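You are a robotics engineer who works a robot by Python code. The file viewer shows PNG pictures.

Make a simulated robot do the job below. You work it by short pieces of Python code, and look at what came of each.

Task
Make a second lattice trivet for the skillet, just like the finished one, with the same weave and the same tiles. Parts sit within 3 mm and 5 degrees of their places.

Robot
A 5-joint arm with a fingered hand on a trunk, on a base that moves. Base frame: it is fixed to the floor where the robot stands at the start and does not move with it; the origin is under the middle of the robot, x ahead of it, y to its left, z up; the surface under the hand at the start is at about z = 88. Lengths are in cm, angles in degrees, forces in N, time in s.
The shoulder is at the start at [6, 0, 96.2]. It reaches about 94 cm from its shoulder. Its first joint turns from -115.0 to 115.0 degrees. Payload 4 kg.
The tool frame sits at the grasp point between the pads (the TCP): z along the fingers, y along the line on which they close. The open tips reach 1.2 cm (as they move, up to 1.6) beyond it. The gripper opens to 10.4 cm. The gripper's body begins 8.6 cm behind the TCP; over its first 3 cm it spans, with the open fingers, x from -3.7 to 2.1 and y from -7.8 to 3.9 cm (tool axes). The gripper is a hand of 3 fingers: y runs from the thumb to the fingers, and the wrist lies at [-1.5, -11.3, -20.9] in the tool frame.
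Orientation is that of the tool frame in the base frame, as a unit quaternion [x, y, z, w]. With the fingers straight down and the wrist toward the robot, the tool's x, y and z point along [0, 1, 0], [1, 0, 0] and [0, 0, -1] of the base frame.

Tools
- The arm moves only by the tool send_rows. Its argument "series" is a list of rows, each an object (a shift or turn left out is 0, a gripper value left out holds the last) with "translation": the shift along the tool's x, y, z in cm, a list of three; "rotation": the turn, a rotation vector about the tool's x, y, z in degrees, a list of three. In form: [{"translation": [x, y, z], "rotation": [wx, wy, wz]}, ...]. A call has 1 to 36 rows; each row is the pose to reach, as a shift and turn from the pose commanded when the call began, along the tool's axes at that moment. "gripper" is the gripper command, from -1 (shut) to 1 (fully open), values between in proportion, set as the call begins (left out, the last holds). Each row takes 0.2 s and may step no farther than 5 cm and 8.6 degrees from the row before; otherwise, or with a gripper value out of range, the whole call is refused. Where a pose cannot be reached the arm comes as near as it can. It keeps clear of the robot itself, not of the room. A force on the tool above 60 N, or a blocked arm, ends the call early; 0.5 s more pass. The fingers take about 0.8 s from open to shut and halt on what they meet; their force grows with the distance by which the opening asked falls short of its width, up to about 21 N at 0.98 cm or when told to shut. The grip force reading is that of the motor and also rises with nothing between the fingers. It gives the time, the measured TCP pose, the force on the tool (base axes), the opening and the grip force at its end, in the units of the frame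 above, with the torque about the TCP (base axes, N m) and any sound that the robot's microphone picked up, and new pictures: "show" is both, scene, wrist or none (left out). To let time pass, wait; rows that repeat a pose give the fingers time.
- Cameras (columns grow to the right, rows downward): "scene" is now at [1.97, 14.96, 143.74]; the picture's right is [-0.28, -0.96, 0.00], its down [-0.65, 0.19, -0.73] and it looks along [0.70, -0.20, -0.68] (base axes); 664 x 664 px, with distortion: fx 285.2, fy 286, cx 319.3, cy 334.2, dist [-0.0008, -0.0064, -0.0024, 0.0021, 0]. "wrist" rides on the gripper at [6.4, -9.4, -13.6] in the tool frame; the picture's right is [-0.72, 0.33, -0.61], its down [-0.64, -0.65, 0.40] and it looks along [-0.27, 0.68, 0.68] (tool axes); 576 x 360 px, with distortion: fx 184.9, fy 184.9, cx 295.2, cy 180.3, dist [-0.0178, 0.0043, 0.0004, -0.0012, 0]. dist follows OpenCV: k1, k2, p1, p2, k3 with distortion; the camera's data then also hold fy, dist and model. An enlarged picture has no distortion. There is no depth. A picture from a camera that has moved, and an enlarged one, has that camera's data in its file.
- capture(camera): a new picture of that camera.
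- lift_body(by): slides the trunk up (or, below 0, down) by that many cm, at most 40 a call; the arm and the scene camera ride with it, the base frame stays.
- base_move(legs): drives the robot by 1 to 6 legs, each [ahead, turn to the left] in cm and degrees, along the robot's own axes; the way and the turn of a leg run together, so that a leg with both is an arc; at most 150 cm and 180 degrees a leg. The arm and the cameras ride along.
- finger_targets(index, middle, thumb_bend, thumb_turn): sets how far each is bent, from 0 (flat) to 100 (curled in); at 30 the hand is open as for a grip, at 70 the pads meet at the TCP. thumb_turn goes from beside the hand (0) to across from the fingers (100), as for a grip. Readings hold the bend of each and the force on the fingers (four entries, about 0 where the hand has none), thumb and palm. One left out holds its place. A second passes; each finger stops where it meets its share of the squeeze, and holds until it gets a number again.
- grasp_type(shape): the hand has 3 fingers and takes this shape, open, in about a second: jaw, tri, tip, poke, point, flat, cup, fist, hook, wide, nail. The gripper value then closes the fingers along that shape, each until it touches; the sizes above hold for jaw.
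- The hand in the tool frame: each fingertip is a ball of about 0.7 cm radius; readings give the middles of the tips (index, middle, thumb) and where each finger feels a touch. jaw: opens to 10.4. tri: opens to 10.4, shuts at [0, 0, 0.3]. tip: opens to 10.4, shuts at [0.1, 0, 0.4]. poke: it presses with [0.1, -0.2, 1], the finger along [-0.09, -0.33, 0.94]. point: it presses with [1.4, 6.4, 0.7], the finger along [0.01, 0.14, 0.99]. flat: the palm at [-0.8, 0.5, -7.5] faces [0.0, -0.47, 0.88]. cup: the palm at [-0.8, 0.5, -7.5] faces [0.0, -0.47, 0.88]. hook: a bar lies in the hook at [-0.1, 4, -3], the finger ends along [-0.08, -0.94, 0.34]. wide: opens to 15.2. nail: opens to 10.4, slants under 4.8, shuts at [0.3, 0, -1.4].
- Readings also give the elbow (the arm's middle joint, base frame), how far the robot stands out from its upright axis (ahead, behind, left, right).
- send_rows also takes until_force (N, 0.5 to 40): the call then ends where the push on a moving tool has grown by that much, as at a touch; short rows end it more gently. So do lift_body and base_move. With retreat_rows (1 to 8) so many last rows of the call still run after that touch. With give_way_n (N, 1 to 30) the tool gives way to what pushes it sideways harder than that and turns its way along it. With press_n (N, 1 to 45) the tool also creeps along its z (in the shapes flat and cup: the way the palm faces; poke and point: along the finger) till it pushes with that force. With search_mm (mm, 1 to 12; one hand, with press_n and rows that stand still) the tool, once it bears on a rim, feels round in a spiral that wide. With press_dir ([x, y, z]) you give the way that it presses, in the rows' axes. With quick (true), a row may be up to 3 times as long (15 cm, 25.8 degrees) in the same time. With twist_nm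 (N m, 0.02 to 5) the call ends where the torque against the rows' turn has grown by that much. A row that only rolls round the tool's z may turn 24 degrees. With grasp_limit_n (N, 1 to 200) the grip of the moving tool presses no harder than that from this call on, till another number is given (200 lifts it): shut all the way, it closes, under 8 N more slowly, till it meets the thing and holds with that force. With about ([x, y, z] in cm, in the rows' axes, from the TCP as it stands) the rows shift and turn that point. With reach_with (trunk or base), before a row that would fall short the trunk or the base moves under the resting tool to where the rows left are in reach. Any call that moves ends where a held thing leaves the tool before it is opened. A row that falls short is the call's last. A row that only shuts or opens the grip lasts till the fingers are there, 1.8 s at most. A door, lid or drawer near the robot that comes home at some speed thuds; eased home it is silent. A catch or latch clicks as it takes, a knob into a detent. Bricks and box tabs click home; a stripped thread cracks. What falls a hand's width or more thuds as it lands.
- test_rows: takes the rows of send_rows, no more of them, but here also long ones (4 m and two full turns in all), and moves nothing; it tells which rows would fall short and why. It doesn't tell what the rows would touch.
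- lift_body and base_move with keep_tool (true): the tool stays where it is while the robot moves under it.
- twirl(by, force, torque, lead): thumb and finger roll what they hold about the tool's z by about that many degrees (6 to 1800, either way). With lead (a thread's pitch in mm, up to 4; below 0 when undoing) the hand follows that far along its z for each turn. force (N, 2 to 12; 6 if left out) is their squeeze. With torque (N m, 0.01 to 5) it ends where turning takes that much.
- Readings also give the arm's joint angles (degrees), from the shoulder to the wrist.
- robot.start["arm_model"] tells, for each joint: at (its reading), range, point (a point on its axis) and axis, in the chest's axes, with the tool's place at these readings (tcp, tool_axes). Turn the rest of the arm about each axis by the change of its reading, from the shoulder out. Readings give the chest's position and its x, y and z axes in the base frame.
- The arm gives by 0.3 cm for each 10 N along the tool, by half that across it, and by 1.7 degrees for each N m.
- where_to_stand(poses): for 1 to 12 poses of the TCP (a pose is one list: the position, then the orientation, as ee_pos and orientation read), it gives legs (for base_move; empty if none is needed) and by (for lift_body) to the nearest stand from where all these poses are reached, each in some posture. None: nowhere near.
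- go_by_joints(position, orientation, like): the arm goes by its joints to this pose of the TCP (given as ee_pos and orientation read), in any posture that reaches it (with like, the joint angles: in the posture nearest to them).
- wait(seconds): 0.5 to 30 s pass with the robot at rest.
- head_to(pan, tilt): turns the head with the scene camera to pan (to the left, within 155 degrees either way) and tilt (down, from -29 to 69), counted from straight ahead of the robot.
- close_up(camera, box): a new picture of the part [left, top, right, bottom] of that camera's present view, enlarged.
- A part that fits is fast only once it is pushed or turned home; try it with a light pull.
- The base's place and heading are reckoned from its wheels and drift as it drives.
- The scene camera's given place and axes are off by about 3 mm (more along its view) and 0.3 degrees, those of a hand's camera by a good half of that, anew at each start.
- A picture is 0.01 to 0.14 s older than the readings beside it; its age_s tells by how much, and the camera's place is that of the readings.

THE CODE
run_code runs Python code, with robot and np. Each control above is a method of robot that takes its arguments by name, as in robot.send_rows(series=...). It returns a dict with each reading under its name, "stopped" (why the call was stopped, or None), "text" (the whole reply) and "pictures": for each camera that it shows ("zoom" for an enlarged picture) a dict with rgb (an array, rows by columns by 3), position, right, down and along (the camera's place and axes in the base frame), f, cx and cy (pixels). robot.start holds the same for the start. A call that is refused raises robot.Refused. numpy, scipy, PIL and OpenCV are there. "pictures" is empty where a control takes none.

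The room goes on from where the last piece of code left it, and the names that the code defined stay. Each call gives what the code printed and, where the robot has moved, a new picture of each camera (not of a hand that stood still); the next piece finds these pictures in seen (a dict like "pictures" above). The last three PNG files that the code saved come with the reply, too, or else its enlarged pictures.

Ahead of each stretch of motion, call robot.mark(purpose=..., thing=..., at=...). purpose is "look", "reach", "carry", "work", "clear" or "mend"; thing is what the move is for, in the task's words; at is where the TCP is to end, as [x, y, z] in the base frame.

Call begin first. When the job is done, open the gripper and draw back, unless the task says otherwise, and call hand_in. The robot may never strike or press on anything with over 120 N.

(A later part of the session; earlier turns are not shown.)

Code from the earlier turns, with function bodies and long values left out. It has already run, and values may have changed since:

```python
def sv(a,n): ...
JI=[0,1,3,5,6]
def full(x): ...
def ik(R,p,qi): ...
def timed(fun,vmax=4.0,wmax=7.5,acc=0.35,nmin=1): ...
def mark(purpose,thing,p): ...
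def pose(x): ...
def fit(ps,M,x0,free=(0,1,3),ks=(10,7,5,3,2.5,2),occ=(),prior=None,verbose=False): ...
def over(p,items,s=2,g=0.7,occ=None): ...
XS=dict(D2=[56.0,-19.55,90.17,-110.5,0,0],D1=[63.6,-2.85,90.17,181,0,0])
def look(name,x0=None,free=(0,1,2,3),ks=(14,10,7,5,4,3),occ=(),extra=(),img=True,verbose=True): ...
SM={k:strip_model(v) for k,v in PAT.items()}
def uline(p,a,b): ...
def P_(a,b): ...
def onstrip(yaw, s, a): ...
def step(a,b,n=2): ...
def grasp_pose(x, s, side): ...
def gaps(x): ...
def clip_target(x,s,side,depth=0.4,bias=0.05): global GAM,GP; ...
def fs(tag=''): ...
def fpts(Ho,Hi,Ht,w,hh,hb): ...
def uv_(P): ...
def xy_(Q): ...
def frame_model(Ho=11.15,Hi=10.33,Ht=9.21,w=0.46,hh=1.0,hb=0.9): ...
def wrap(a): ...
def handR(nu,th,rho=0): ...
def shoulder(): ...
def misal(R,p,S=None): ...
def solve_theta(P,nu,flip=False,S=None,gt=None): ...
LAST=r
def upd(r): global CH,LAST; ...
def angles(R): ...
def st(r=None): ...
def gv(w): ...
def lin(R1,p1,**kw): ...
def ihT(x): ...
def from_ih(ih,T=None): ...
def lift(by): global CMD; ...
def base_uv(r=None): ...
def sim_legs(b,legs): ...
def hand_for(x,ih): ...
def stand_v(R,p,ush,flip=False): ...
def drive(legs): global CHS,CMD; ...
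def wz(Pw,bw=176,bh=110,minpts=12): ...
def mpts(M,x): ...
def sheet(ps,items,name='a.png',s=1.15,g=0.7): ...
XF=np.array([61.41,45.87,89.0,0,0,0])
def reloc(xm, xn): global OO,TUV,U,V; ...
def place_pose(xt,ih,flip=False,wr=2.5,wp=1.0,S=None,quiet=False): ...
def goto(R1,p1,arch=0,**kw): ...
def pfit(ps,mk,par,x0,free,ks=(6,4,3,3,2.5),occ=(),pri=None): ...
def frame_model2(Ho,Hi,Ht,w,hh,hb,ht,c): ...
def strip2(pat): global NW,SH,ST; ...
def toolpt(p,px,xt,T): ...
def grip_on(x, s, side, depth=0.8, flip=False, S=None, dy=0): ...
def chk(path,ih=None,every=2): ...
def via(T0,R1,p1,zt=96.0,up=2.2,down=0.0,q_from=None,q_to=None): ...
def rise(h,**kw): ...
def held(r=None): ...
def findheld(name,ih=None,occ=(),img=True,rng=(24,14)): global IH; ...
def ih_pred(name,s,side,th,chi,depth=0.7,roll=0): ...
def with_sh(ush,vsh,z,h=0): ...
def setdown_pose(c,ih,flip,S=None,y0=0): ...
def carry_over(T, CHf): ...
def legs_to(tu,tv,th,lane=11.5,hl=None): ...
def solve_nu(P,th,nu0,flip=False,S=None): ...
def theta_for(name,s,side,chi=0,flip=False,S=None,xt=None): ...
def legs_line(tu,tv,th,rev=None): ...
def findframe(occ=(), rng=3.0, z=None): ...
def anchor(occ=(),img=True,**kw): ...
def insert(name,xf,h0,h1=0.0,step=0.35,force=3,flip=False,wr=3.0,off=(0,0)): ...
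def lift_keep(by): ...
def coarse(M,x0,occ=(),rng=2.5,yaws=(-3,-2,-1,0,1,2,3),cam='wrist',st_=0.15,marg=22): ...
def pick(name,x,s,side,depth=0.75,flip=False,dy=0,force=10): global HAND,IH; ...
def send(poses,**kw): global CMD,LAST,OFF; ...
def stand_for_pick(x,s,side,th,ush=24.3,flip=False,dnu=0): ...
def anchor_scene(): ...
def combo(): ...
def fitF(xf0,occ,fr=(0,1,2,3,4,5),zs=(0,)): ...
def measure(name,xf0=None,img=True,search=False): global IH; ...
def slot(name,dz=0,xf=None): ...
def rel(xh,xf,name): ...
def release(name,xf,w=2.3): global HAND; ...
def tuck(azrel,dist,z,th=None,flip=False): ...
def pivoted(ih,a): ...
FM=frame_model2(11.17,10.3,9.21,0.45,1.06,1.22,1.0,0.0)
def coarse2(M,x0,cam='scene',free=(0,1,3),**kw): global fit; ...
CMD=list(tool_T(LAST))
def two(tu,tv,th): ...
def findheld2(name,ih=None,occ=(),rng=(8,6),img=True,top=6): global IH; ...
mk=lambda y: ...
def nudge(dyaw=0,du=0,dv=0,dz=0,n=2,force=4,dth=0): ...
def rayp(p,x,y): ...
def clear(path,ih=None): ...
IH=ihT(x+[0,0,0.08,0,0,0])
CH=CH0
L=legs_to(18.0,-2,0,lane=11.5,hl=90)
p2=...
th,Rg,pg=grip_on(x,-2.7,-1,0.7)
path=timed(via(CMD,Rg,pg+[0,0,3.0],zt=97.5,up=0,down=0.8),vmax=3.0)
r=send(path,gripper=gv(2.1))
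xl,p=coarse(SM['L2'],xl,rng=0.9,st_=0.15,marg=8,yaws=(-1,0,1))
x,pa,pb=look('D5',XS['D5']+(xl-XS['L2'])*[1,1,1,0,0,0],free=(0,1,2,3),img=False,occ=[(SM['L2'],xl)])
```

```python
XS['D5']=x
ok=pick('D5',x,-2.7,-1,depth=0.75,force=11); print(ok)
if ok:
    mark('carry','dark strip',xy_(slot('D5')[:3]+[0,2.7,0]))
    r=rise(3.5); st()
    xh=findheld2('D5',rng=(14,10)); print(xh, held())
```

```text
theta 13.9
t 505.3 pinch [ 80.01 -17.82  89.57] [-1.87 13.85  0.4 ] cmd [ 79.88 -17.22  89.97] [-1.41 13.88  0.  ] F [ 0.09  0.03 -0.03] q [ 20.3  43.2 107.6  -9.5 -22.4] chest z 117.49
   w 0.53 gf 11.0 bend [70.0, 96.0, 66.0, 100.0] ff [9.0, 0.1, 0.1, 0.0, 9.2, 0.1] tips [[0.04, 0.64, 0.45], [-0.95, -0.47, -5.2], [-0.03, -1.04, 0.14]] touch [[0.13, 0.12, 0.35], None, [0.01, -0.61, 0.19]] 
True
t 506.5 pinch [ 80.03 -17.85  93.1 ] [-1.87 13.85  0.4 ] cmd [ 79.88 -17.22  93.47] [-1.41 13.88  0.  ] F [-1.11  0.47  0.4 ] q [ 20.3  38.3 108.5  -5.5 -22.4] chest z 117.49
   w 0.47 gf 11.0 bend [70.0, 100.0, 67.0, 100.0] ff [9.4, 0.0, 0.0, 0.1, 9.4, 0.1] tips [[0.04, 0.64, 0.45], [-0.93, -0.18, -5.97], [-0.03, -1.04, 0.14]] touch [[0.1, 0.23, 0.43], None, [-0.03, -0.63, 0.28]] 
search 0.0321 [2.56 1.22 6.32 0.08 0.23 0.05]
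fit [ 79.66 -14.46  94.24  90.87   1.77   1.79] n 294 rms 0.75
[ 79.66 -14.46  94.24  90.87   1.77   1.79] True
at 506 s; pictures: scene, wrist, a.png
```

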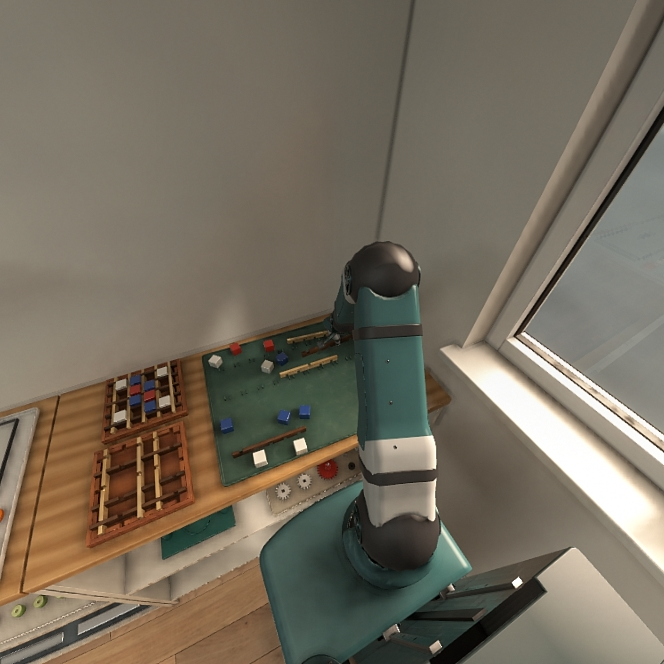

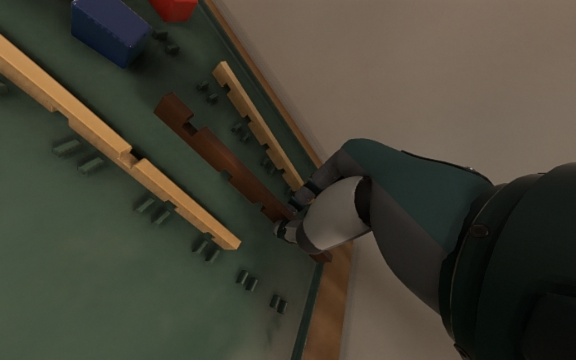

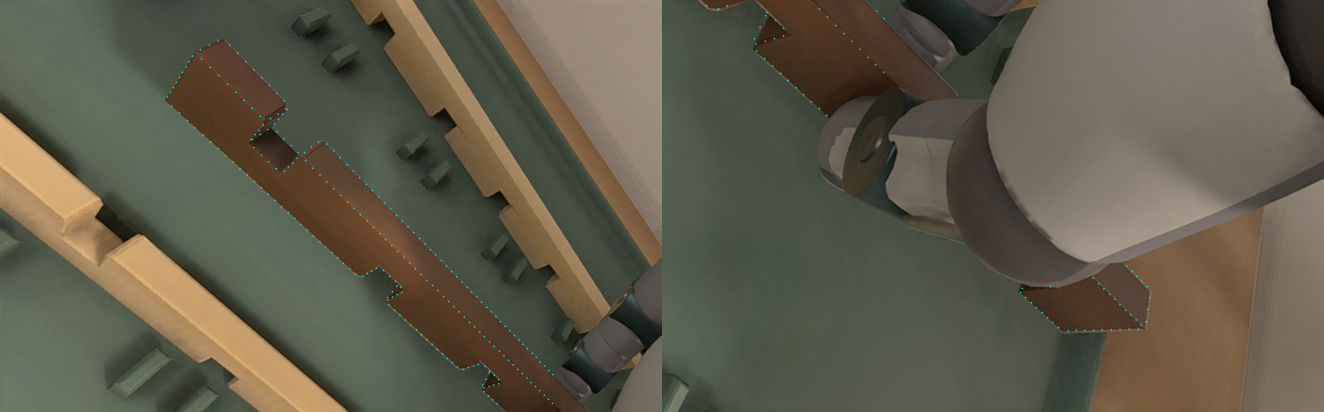

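```python
Rh,ph=hand_for(slot('D5'),IH); vs=stand_v(Rh,ph,24.0); print(angles(Rh),vs)
CHf=with_sh(24.0,vs,117.5); CH0=CH; CH=CHf; q,e=ik(Rh,ph,full([10,60,70,95,160])); print(q[JI].round(1),e); CH=CH0
Rt,pt=carry_over((Rh,ph+[0,0,8.0]),CHf)
path=timed(via(CMD,Rt,pt,zt=103,up=3.0,down=0,q_to=q),vmax=4,wmax=8.3); chk(path,IH,every=3); print(clear(path,IH).round(0).T)
```

```text
[177.72  12.04  -1.71] 62.84998710119438
[ 17.2  58.8  73.4  88.  161.2] 0.001984839821152564
0 [ 79.9 -17.1  94.5] [-1. 14.  0.] low 93.4(0) [ 20.  36. 110.  -5. -22.] e0.00 ends [[79.8, -24.7, 93.3], [79.4, -4.3, 92.6]]
3 [ 79.5 -16.  101.7] [-10.   6.   3.] low 100.5(0) [ 20.  28. 107.  11. -11.] e0.00 ends [[78.0, -23.2, 99.4], [81.1, -3.1, 101.7]]
6 [ 78.7 -13.9 103. ] [-29.  -5.  13.] low 101.4(0) [ 19.  28. 102.  26.  12.] e0.00 ends [[74.8, -19.5, 99.4], [84.7, -2.7, 105.5]]
9 [ 78.1 -12.3 103. ] [-49.  -9.  25.] low 101.0(0) [19. 30. 97. 39. 35.] e0.00 ends [[72.1, -15.3, 99.3], [88.0, -4.6, 106.3]]
12 [ 77.6 -11.2 103. ] [-74.  -4.  35.] low 100.8(0) [19. 33. 92. 51. 58.] e0.00 ends [[70.5, -11.2, 100.0], [90.0, -8.3, 105.2]]
15 [ 76.8 -10.8 103. ] [-104.    7.   38.] low 100.7(0) [18. 36. 88. 62. 82.] e0.00 ends [[69.9, -7.8, 101.3], [89.6, -13.0, 103.1]]
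18 [ 75.6 -10.8 103. ] [-132.   18.   32.] low 100.9(0) [ 18.  38.  84.  74. 105.] e0.00 ends [[70.2, -5.4, 102.4], [86.4, -17.7, 101.0]]
21 [ 73.9 -11.2 102.9] [-155.   21.   19.] low 101.2(0) [ 18.  41.  79.  85. 128.] e0.00 ends [[70.7, -4.2, 102.7], [80.9, -21.6, 99.8]]
24 [ 71.7 -11.7 101.7] [-173.   17.    5.] low 100.4(0) [ 17.  46.  76.  94. 151.] e0.00 ends [[70.8, -4.2, 100.8], [74.1, -24.2, 99.2]]
27 [ 70.5 -12.   98.4] [178.  12.  -2.] low 97.2(1) [ 17.  51.  75.  95. 161.] e0.00 ends [[70.6, -4.5, 96.9], [70.9, -24.9, 96.9]]
rows 28 worst ik 0.00
[[ 93.  95.  98.  99. 100. 100.  99.  99.  99.  99.  99. 100. 100. 100. 101. 101. 101. 101. 101. 100. 100. 100. 100.  99.  99.  99.  98.  97.]
 [ 84.  84.  85.  85.  85.  85.  85.  86.  87.  88.  89.  90.  90.  90.  90.  90.  89.  88.  88.  87.  87.  86.  86.  86.  87.  87.  87.  87.]]
at 506 s; pictures: none, as the robot has not moved
```

```python
r=send(path); st(); print(held())
xh=findheld2('D5',rng=(12,8)); print(xh)
Rh,ph=hand_for(slot('D5'),IH); vs=stand_v(Rh,ph,24.0); print(angles(Rh),vs)
```

```text
t 513.1 pinch [ 70.85 -12.62  97.77] [178.03  12.4   -2.17] cmd [ 70.54 -11.94  98.03] [178.45  12.03  -1.72] F [-0.28 -0.1   0.3 ] q [ 17.8  52.2  72.4  96.4 160.9] chest z 117.49
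   w 0.47 gf 10.6 bend [69.0, 100.0, 67.0, 100.0] ff [9.6, 0.1, 0.0, 0.0, 9.5, 0.0] tips [[0.11, 0.64, 0.36], [-0.93, -0.18, -5.97], [-0.03, -1.04, 0.14]] touch [[0.1, 0.2, 0.38], None, [0.09, -0.57, 0.33]] 
True
search 0.0342 [-2.69  1.98  7.61  0.09 -0.16 -0.24]
fit [ 70.58 -14.75  98.78 -91.89   1.73   3.31] n 302 rms 0.60
[ 70.58 -14.75  98.78 -91.89   1.73   3.31]
[-179.71   10.32   -5.04] 58.58760379402207
at 513 s; pictures: scene, wrist, a.png
```

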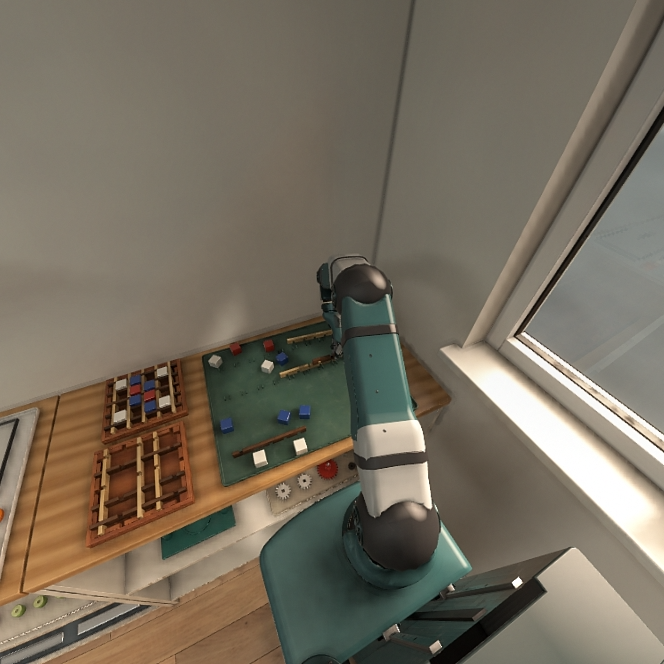

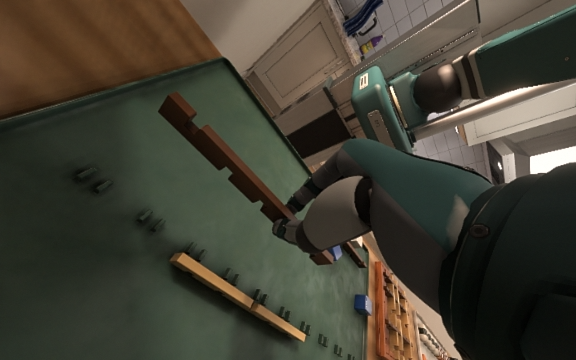

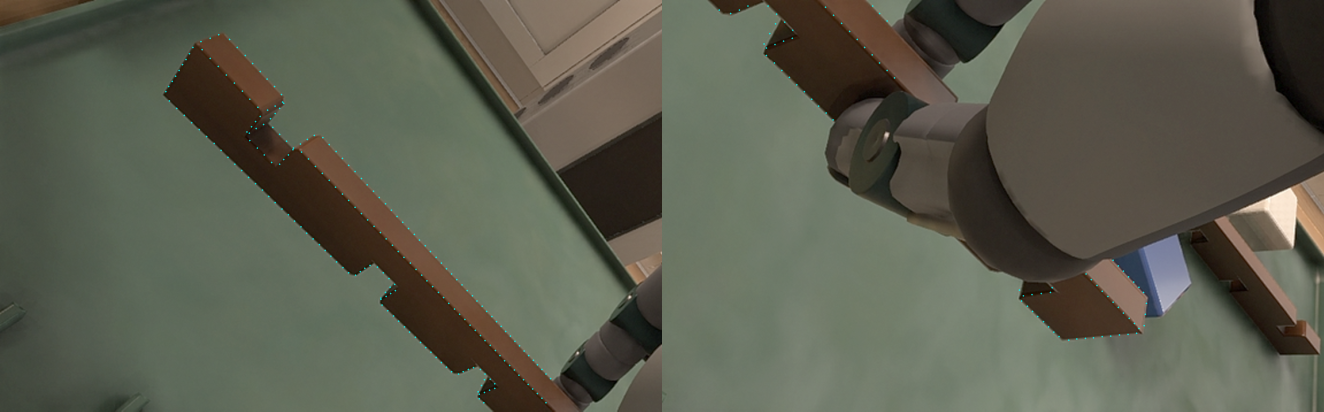

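```python
L=legs_to(17.8,59.0,0,lane=11.5,hl=90); print(L)
drive(L); st(); print(held())
xh=findheld2('D5',rng=(5,5)); 
anchor(occ=[(SM['D5'],xh)],rng=4.0)
Rp,pp=place_pose(slot('D5',2.7),IH,flip=True)
```

```text
[[-12.08, 89.27], [58.81, 0.0], [9.9, -90.0]]
drive None 524.1 [33.12, 52.57, -16.5] [16.28 59.71  2.13] 
t 524.1 pinch [68.22 46.76 97.57] [179.14  12.26  -2.43] cmd [67.98 47.39 98.12] [179.85  12.03  -1.72] F [-0.63  0.95 -0.5 ] q [ 17.8  52.3  72.3  96.4 161.2] chest z 117.58
   w 0.42 gf 11.0 bend [70.0, 100.0, 67.0, 100.0] ff [9.0, 0.0, 0.0, 0.0, 9.0, 0.0] tips [[0.1, 0.64, 0.36], [-0.93, -0.18, -5.97], [0.07, -0.89, 0.16]] touch [[0.07, 0.25, 0.41], None, [0.14, -0.56, 0.24]] 
True
search 0.028 [-0.09  0.61 -2.34  0.04 -0.19 -0.07]
fit [ 68.11  44.55  98.88 -90.4    2.01   3.76] n 304 rms 0.73
frame search 0.0242 0.0 0.4 1
fit [61.36 46.33 88.66  0.46  0.    0.  ] n 1950 rms 1.01
base [16.43 59.62  1.67] shoulder [ 22.43  59.79 117.59]
misfit 1.00 -> pitch, roll [1.02 1.59]
at 524 s; pictures: scene, wrist, a.png, c.png
```

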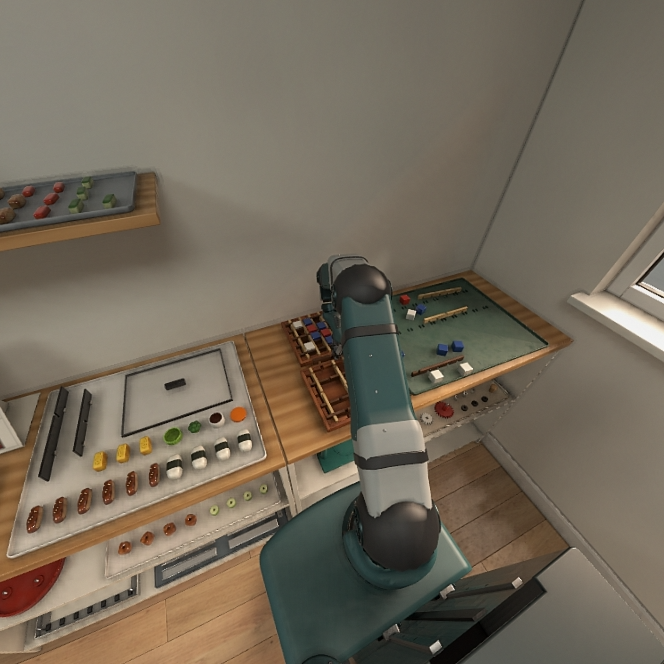

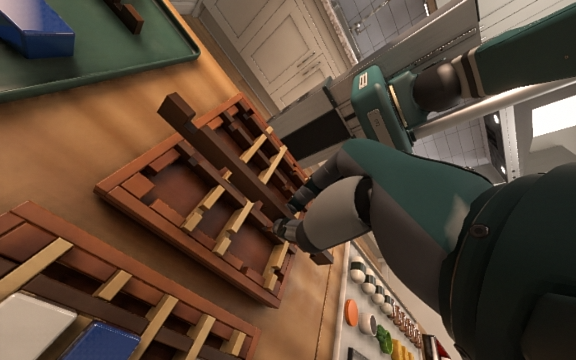

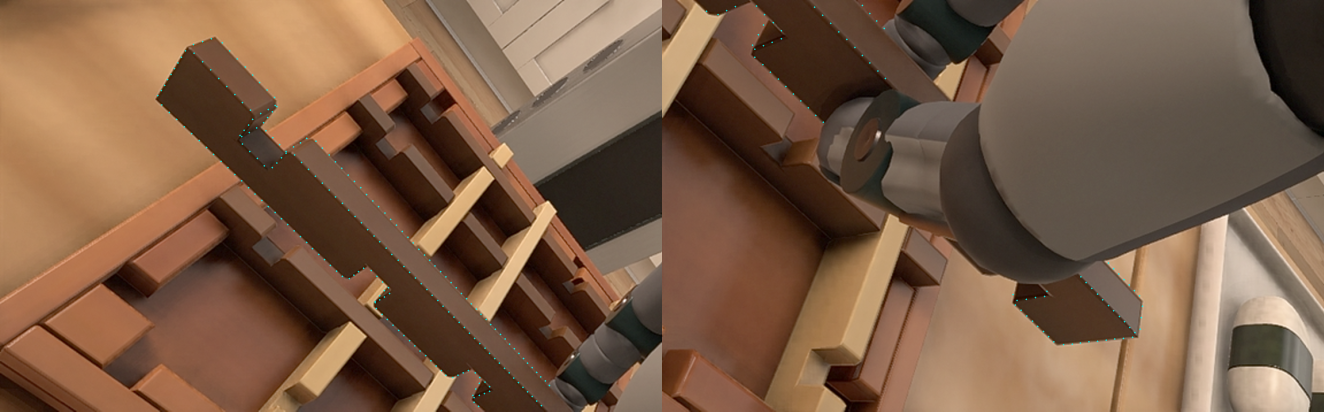

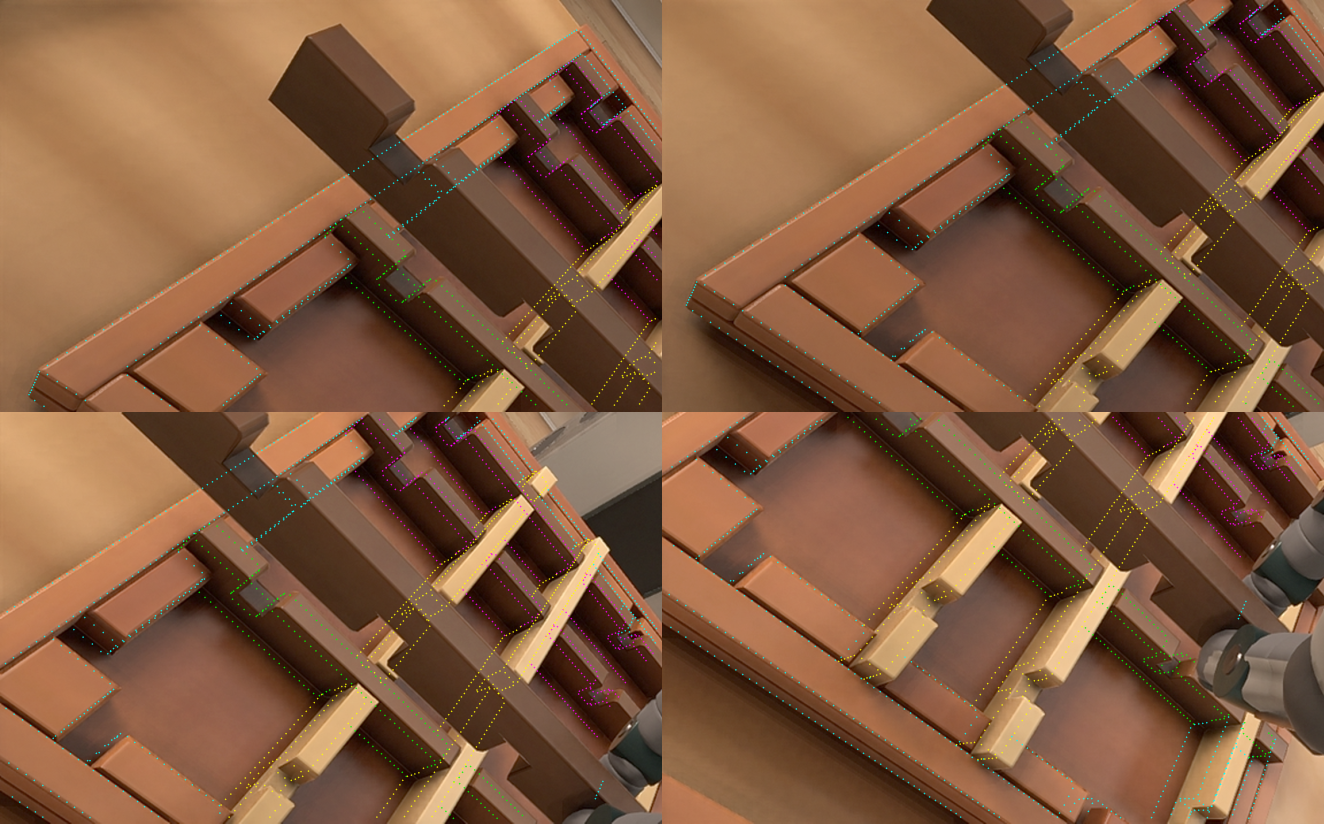

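```python
xh=from_ih(IH)
M=combo(); oc=[(SM['D5'],xh)]
best=[]
for z in(89.0,89.5):
    x1,p=coarse(M,XF*[1,1,0,1,1,1]+[0,0,z,0,0,0],occ=oc,rng=1.2,st_=0.2,marg=8,yaws=(-1.5,-0.7,0,0.7,1.5)); best.append(x1)
pz=wz(mpts(FM,x1)); xf=fit(pz,M,x1,free=range(6),ks=(10,8,6,4,3),occ=oc,verbose=True)
sheet(pz[:4],[(M,xf),(SM['D5'],xh)])
```

```text
coarse 0.0217 -0.0 -0.0 0
fit [61.61 45.93 89.41  0.1   0.    0.  ] n 2506 rms 0.70
coarse 0.0228 0.2 0.2 0
fit [61.6  45.93 89.41  0.1   0.    0.  ] n 2507 rms 0.69
fit [61.65 45.96 89.44  0.09 -0.49 -0.02] n 4633 rms 0.79
at 524 s; pictures: a.png
```

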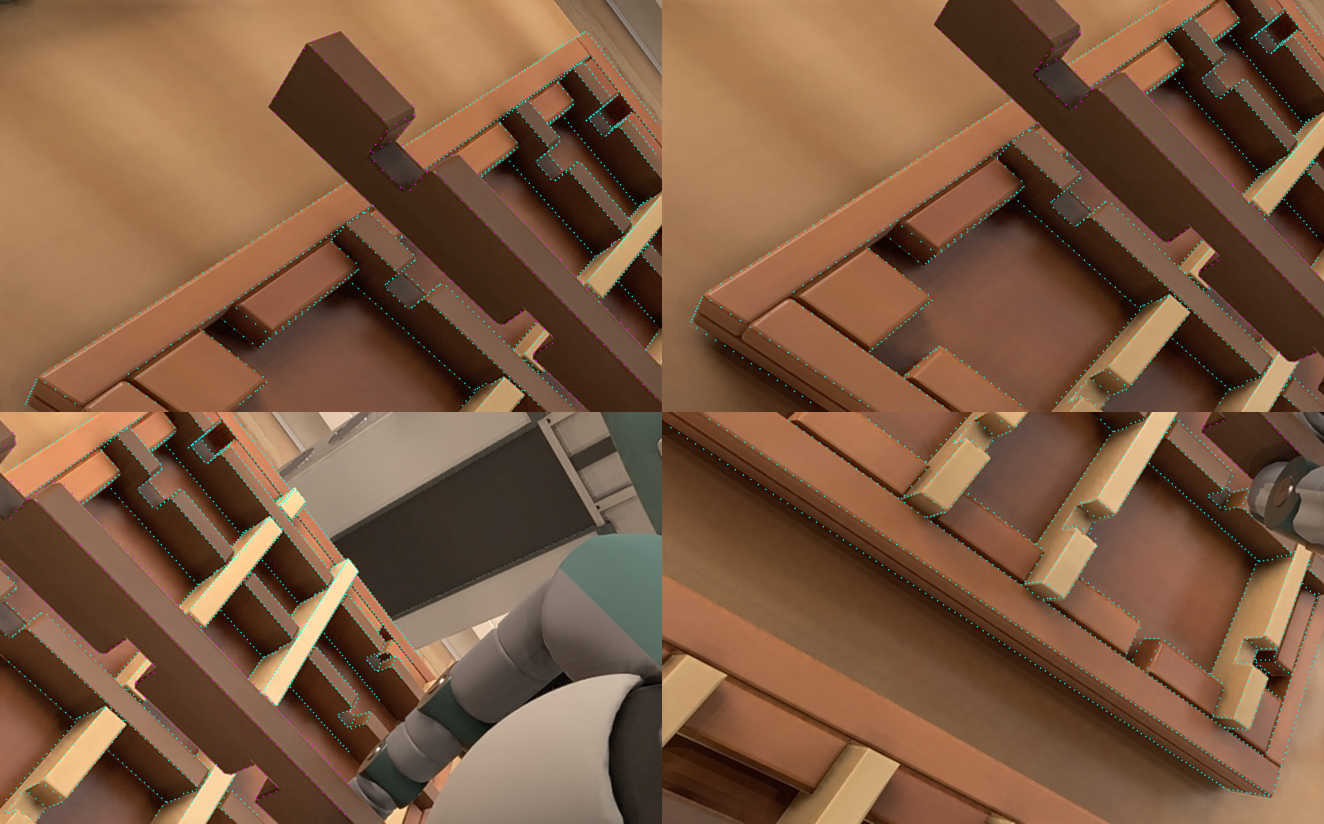

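```python
def anchor2(occ=(),rng=2.5,z=89.3,img=True):
    M=combo(); x1,p=coarse(M,XF*[1,1,0,1,1,1]+[0,0,z,0,0,0],occ=occ,rng=rng,st_=0.22,marg=8,yaws=(-2,-1,0,1,2))
    pz=wz(mpts(FM,x1)); xf=fit(pz,M,x1,free=(0,1,2,3),ks=(10,8,6,4,3),occ=occ,verbose=True)
    if img: sheet(pz[:4],[(M,xf)]+list(occ),'c.png')
    reloc(xf,XF); XF[2]=xf[2]; print('base',base_uv(),'shoulder',uv_(shoulder()))
Rp,pp=place_pose(slot('D5',2.45,xf),IH,flip=True)
path=lin(Rp,pp,vmax=1.4,acc=0.4); r=send(path); st()
xh,xf,d=measure('D5',xf)
```

```text
misfit 0.88 -> pitch, roll [0.9  1.38]
t 525.8 pinch [69.65 48.16 92.65] [179.64  10.92  -4.17] cmd [69.39 48.77 93.12] [-179.65   10.9    -3.61] F [ 0.07  0.76 -0.9 ] q [ 15.   59.9  67.2  95.3 163.8] chest z 117.58
   w 0.42 gf 11.4 bend [70.0, 100.0, 67.0, 100.0] ff [9.1, 0.0, 0.0, 0.1, 9.0, 0.1] tips [[0.1, 0.64, 0.36], [-0.93, -0.18, -5.97], [-0.06, -0.97, 0.21]] touch [[0.11, 0.15, 0.42], None, [0.01, -0.55, 0.26]] 
fit [ 69.57  45.94  93.92 -89.9    1.01   1.88] n 296 rms 0.66
fit [61.61 45.94 89.47  0.22 -0.36  0.13] n 4434 rms 0.87
vs slot (along, across, up): start [-0.    0.05  2.58] mid [-0.01  0.03  2.43] end [-0.01  0.01  2.28] roll 1.9
at 526 s; pictures: scene, wrist, a.png
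```

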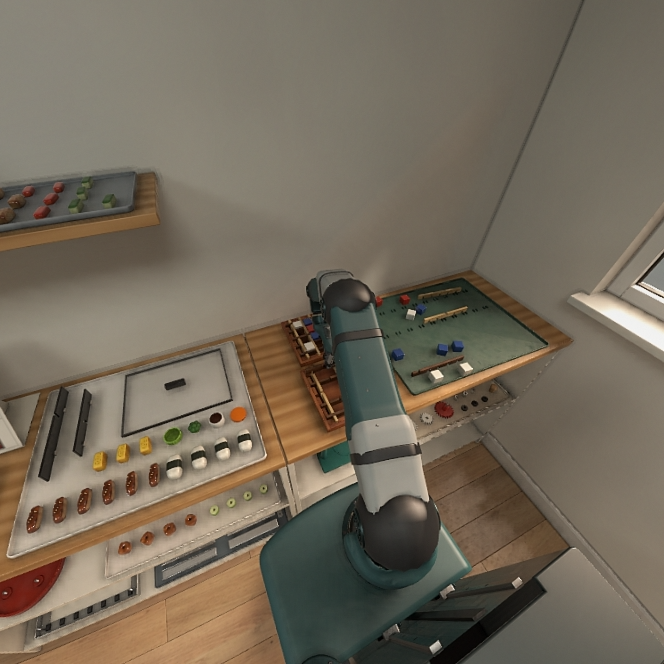

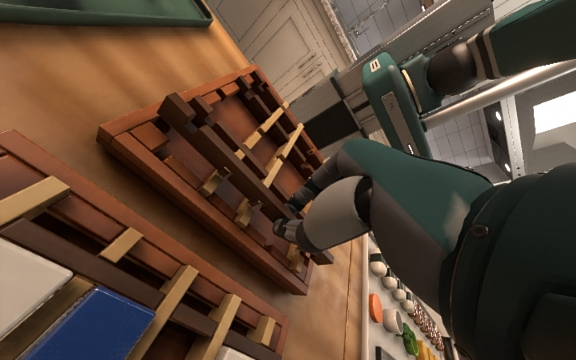

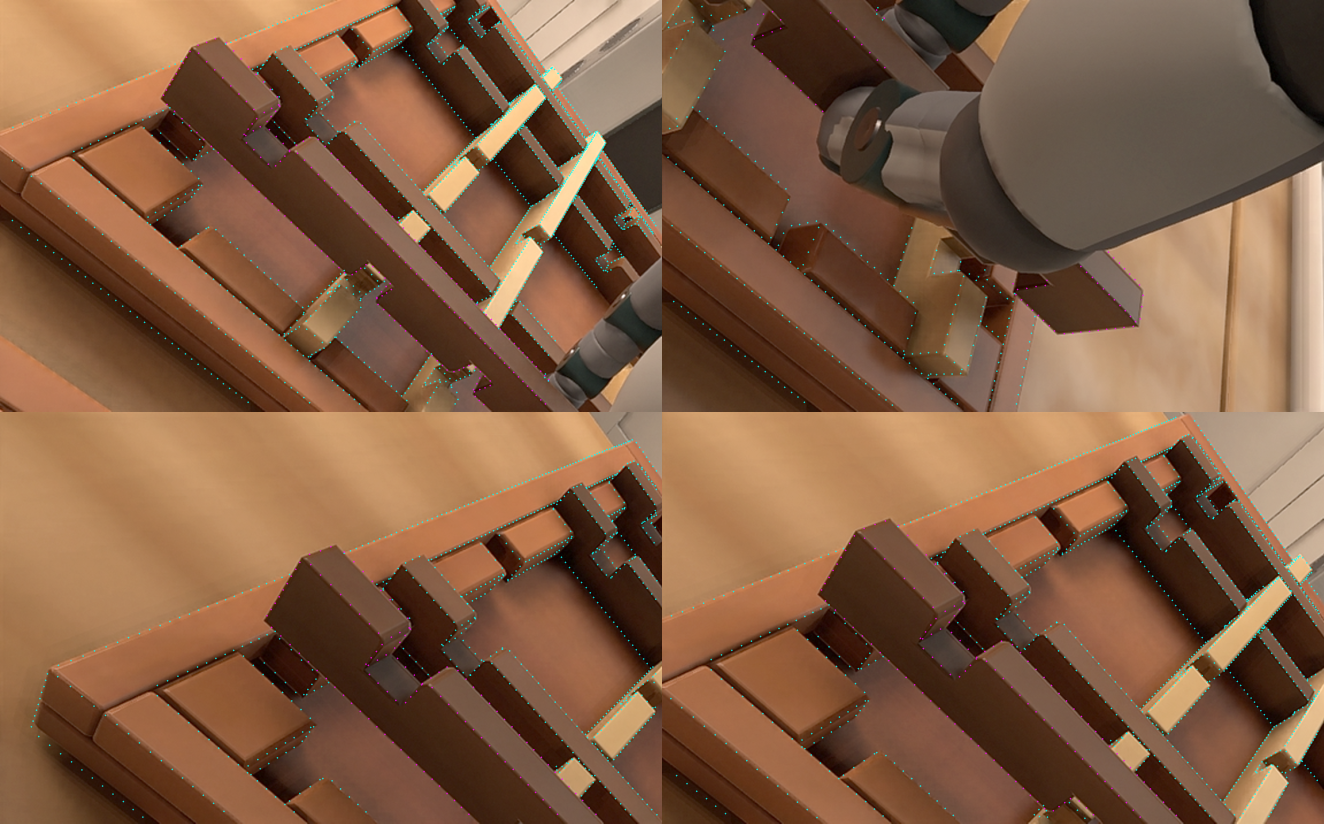

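```python
r=insert('D5',xf,2.0,0.68,flip=True,step=0.3)
xh,xf2,d=measure('D5',xf)
```

```text
misfit 0.99 -> pitch, roll [0.89 2.01]
STOPPED stopped in row 6: the force on the tool changed by as much as was asked; the commanded pos
t 527.6 pinch [69.6  48.08 91.28] [179.77  10.98  -3.83] cmd [69.37 48.77 91.75] [-179.53   10.92   -3.12] F [ 0.13 -0.06  0.7 ] q [ 15.   60.9  67.5  93.7 163.5] chest z 117.58
   w 0.47 gf 10.5 bend [69.0, 100.0, 67.0, 100.0] ff [9.8, 0.0, 0.0, 0.0, 9.6, 0.0] tips [[0.16, 0.72, 0.36], [-0.93, -0.18, -5.97], [-0.14, -0.99, 0.28]] touch [[0.09, 0.25, 0.35], None, [0.03, -0.65, 0.2]] 
fit [ 69.69  46.02  92.66 -85.68  -0.1    4.4 ] n 266 rms 0.59
fit [61.66 45.97 89.43  0.34 -0.67 -0.2 ] n 3136 rms 0.85
vs slot (along, across, up): start [ 0.02 -0.52  1.19] mid [-0.01  0.16  1.16] end [-0.03  0.84  1.14] roll 4.4
at 528 s; pictures: scene, wrist, a.png
```

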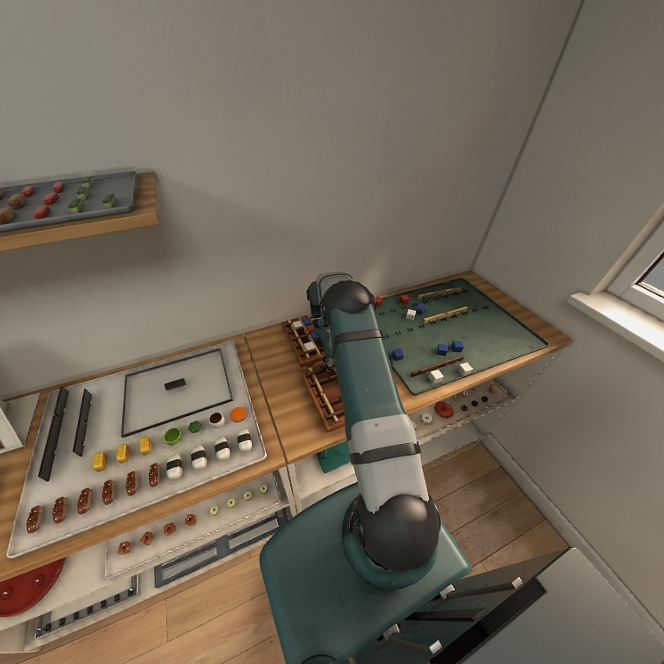

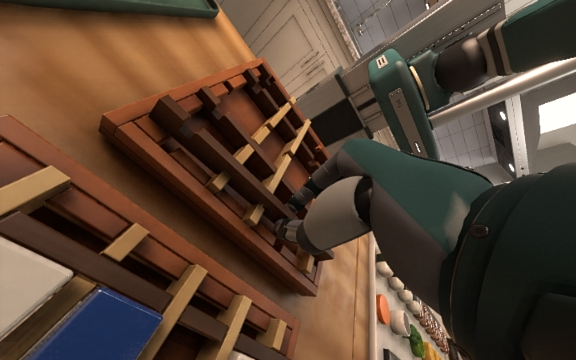

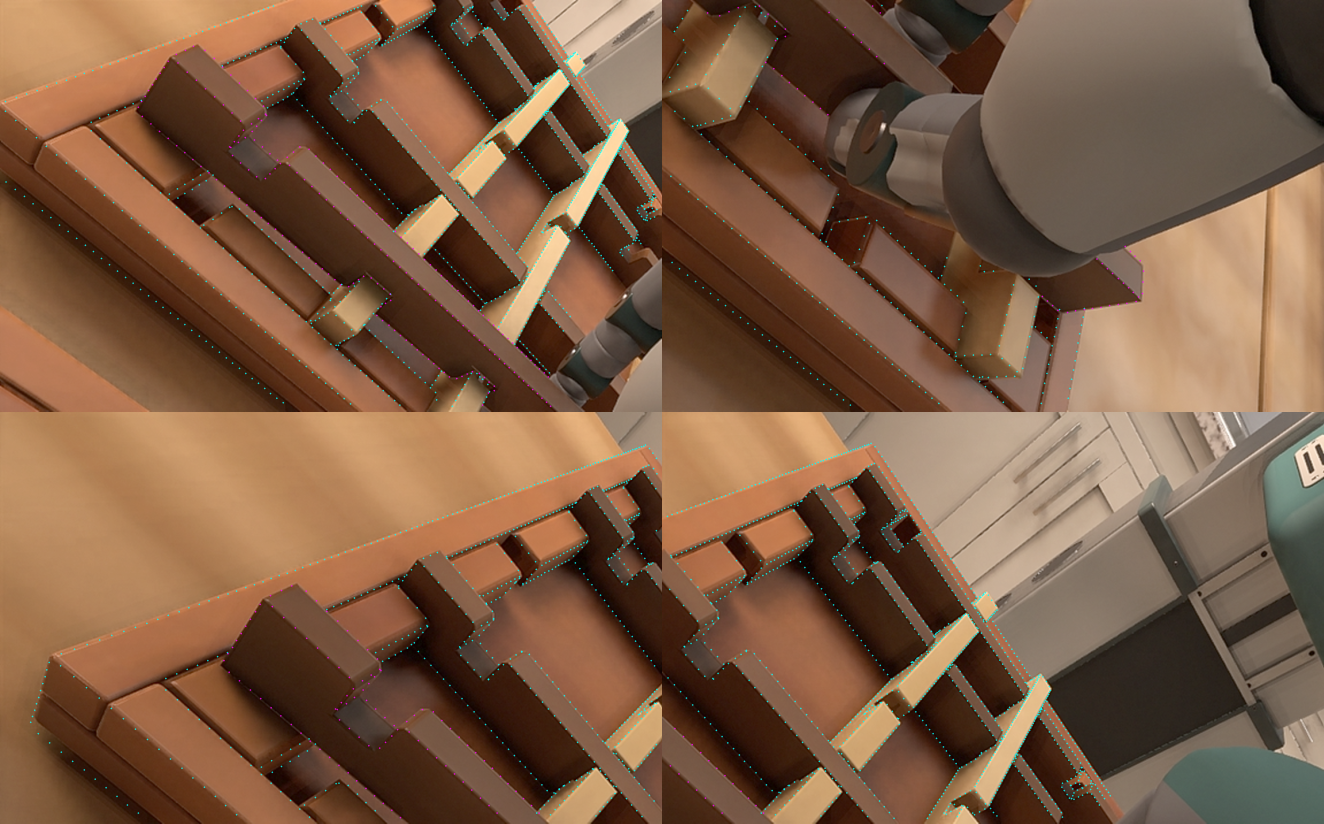

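```python
for wr in(2,3,5): Rp,pp=place_pose(slot('D5',1.4,xf2),IH,flip=True,wr=wr); print(angles(Rp))
print(stand_v(*hand_for(slot('D5',0,xf2),IH),uv_(shoulder())[0]),uv_(shoulder()))
```

```text
misfit -2.28 -> pitch, roll [-3.16 -1.9 ]
[175.9    7.24  -8.49]
misfit -2.28 -> pitch, roll [-2.86 -3.89]
[175.82   7.38 -10.51]
misfit -2.28 -> pitch, roll [-2.16 -8.47]
[175.69   7.73 -15.12]
62.35011407838937 [ 22.43  59.78 117.59]
at 528 s; pictures: none, as the robot has not moved
```

```python
mark('mend','dark strip',xy_(slot('D5')[:3]+[0,2.7,0]))
r=send([(CMD[0],CMD[1]+[0,0,0.3])]); st()
xh,xf,d=measure('D5',xf2)
for wr in(2,3): Rp,pp=place_pose(slot('D5',1.4,xf),IH,flip=True,wr=wr)
```

```text
t 528.2 pinch [69.72 48.26 91.59] [179.86  10.82  -3.8 ] cmd [69.37 48.77 92.05] [-179.53   10.92   -3.12] F [ 1.1  -1.43  0.3 ] q [ 14.9  60.7  67.5  93.9 163.6] chest z 117.58
   w 0.47 gf 11.1 bend [69.0, 100.0, 67.0, 100.0] ff [9.4, 0.0, 0.0, 0.0, 9.3, 0.0] tips [[0.16, 0.72, 0.36], [-0.93, -0.18, -5.97], [0.02, -1.04, 0.23]] touch [[0.04, 0.23, 0.35], None, [-0.01, -0.59, 0.27]] 
fit [ 69.67  45.97  92.88 -86.25   0.87   4.38] n 286 rms 0.62
fit [61.62 45.95 89.51  0.36 -0.73 -0.32] n 3124 rms 0.89
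vs slot (along, across, up): start [ 0.03 -0.39  1.5 ] mid [0.01 0.19 1.29] end [-0.01  0.76  1.08] roll 4.4
misfit -1.11 -> pitch, roll [-1.47 -1.1 ]
misfit -1.11 -> pitch, roll [-1.26 -2.17]
at 528 s; pictures: scene, wrist, a.png
```

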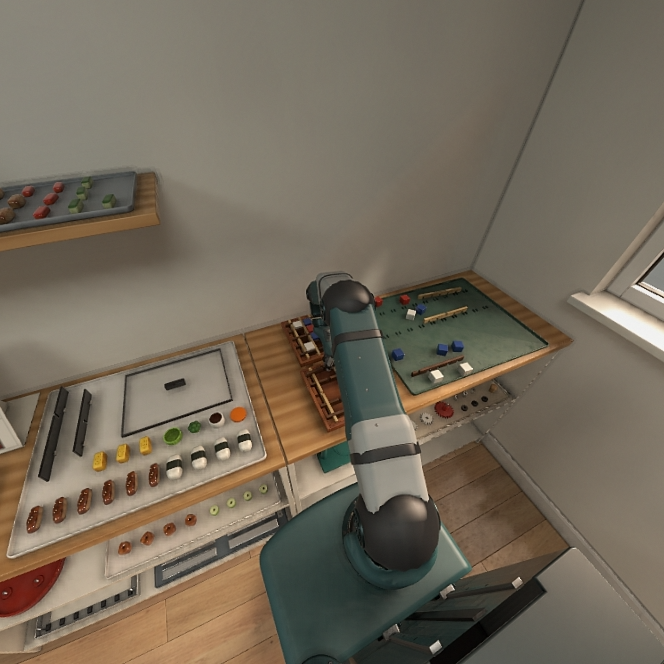

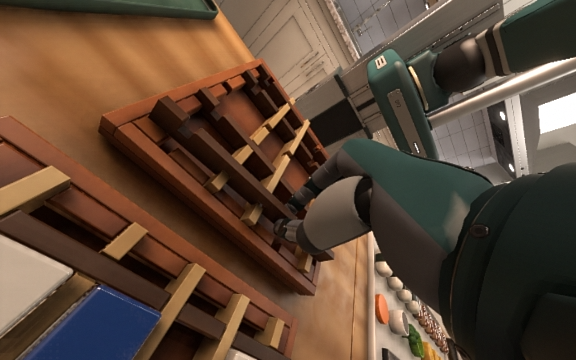

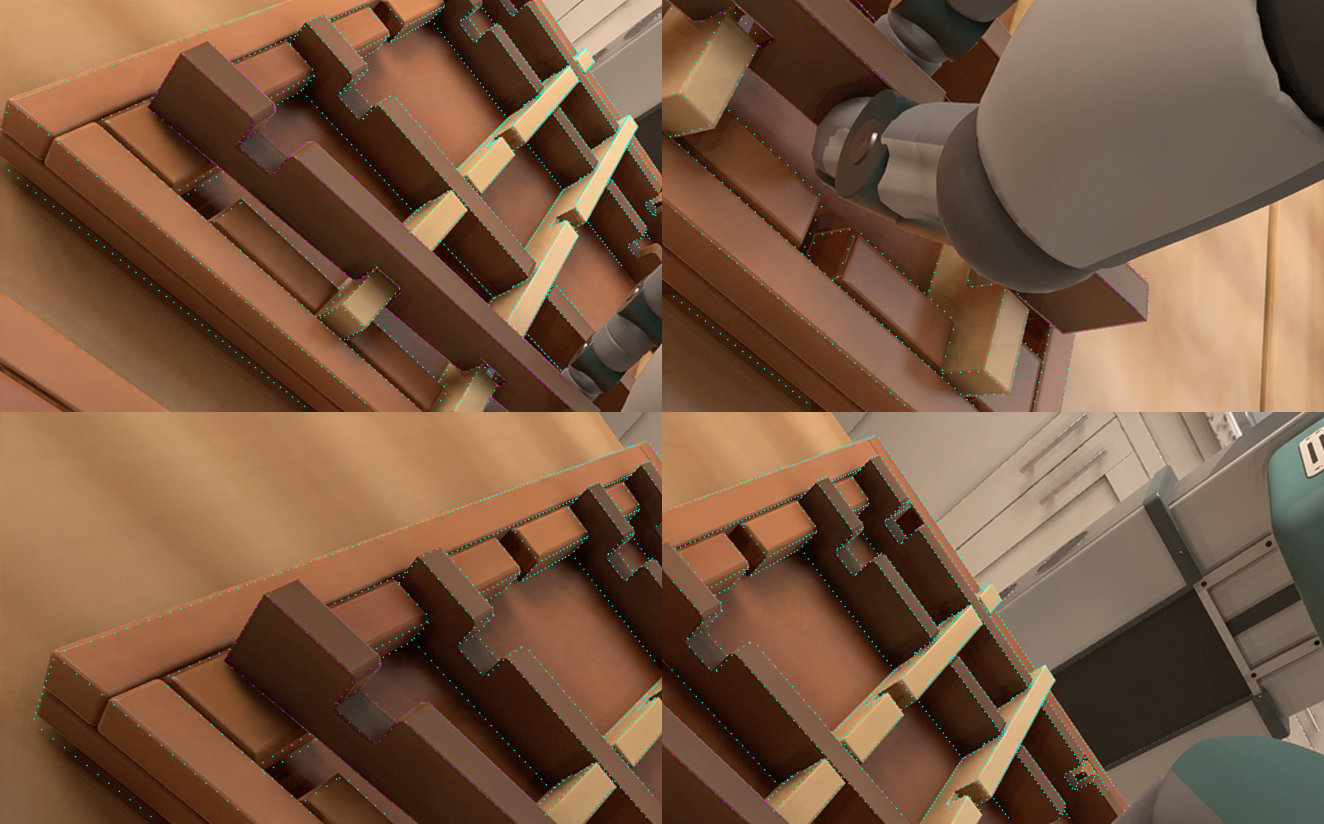

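```python
Rp,pp=place_pose(slot('D5',1.45,xf),IH,flip=True,wr=2)
r=send(lin(Rp,pp,vmax=0.5,wmax=1.5,nmin=3)); st()
xh,xf,d=measure('D5',xf)
```

```text
misfit -1.11 -> pitch, roll [-1.47 -1.1 ]
t 529.8 pinch [69.65 48.23 91.56] [176.29   8.16  -8.35] cmd [69.4  48.83 92.1 ] [176.74   7.97  -7.71] F [ 0.56 -0.76 -0.5 ] q [ 14.5  64.1  62.3  99.7 168.7] chest z 117.58
   w 0.47 gf 11.1 bend [69.0, 100.0, 67.0, 100.0] ff [9.2, 0.0, 0.0, 0.0, 9.4, 0.0] tips [[0.16, 0.72, 0.36], [-0.93, -0.18, -5.97], [0.02, -1.04, 0.23]] touch [[0.11, 0.19, 0.37], None, [-0.01, -0.6, 0.24]] 
fit [ 69.62  46.06  93.03 -89.7   -1.28  -0.24] n 285 rms 0.61
fit [61.69 45.95 89.5   0.01 -0.56 -0.17] n 4755 rms 0.82
vs slot (along, across, up): start [-0.06 -0.11  1.28] mid [-0.06 -0.06  1.47] end [-0.07 -0.01  1.66] roll -0.2
at 530 s; pictures: scene, wrist, a.png
```

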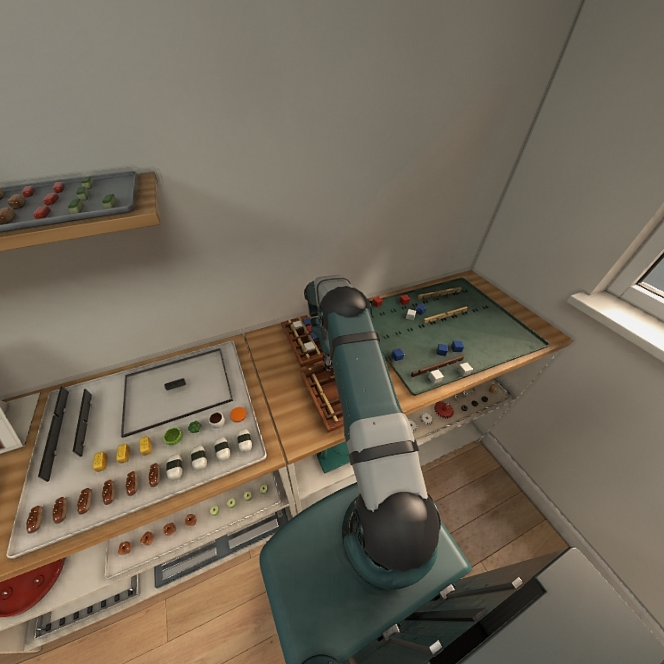

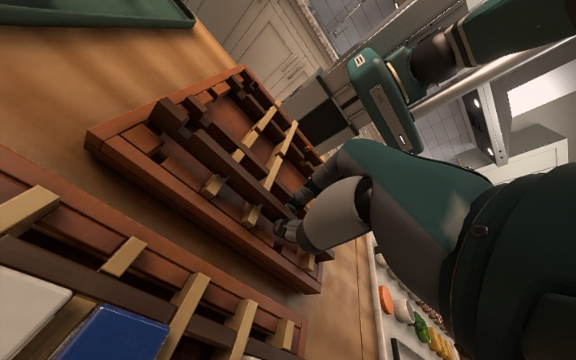

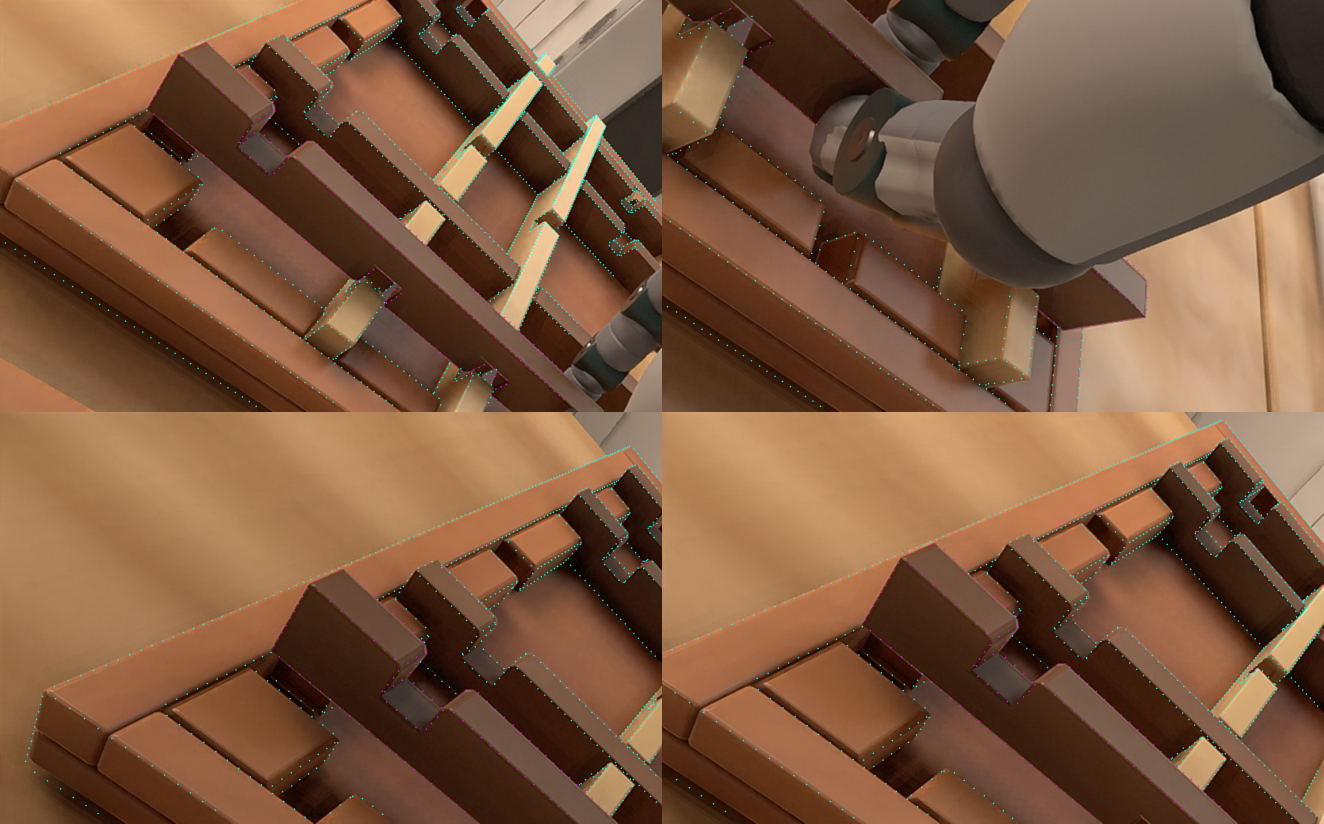

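```python
Rs,ts=pose(slot('D5',0,xf)); o=Rs@np.array([0.02,0.05,0])
Rp,pp=place_pose(slot('D5',0,xf),IH,flip=True,wr=1.5); print(angles(Rp),ik(Rp,pp,LAST['joint angles']))
rows=[(Rp,pp+o+[0,0,h]) for h in(1.4,1.3,1.18,1.06,0.96,0.88)]
r=send(rows,until_force=2.5); st()
xh,xf2,d=measure('D5',xf)
```

```text
misfit -1.02 -> pitch, roll [-1.44 -0.6 ]
[176.4    7.65  -7.48] (array([ 13.91,  63.95,   0.  ,  64.07,   0.  ,  97.04, 169.25]), np.float64(0.0027765556313643107))
STOPPED stopped in row 6: the force on the tool changed by as much as was asked; the commanded pos
t 531.8 pinch [69.9  48.02 91.16] [175.75   7.93  -8.11] cmd [69.54 48.75 91.65] [176.4    7.65  -7.48] F [-0.56  0.76  1.3 ] q [ 14.6  64.8  61.4  99.6 169.2] chest z 117.58
   w 0.47 gf 11.2 bend [69.0, 100.0, 67.0, 100.0] ff [9.4, 0.1, 0.1, 0.1, 9.4, 0.1] tips [[0.16, 0.72, 0.36], [-0.93, -0.18, -5.97], [0.02, -1.04, 0.23]] touch [[0.1, 0.23, 0.31], None, [0.01, -0.62, 0.26]] 
fit [ 69.69  45.93  92.49 -90.71   0.7    0.19] n 269 rms 0.52
fit [61.57 45.99 89.4   0.06 -0.52 -0.  ] n 4943 rms 0.77
vs slot (along, across, up): start [0.05 0.27 1.16] mid [0.05 0.13 1.04] end [ 0.05 -0.    0.92] roll 0.2
at 532 s; pictures: scene, wrist, a.png
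```

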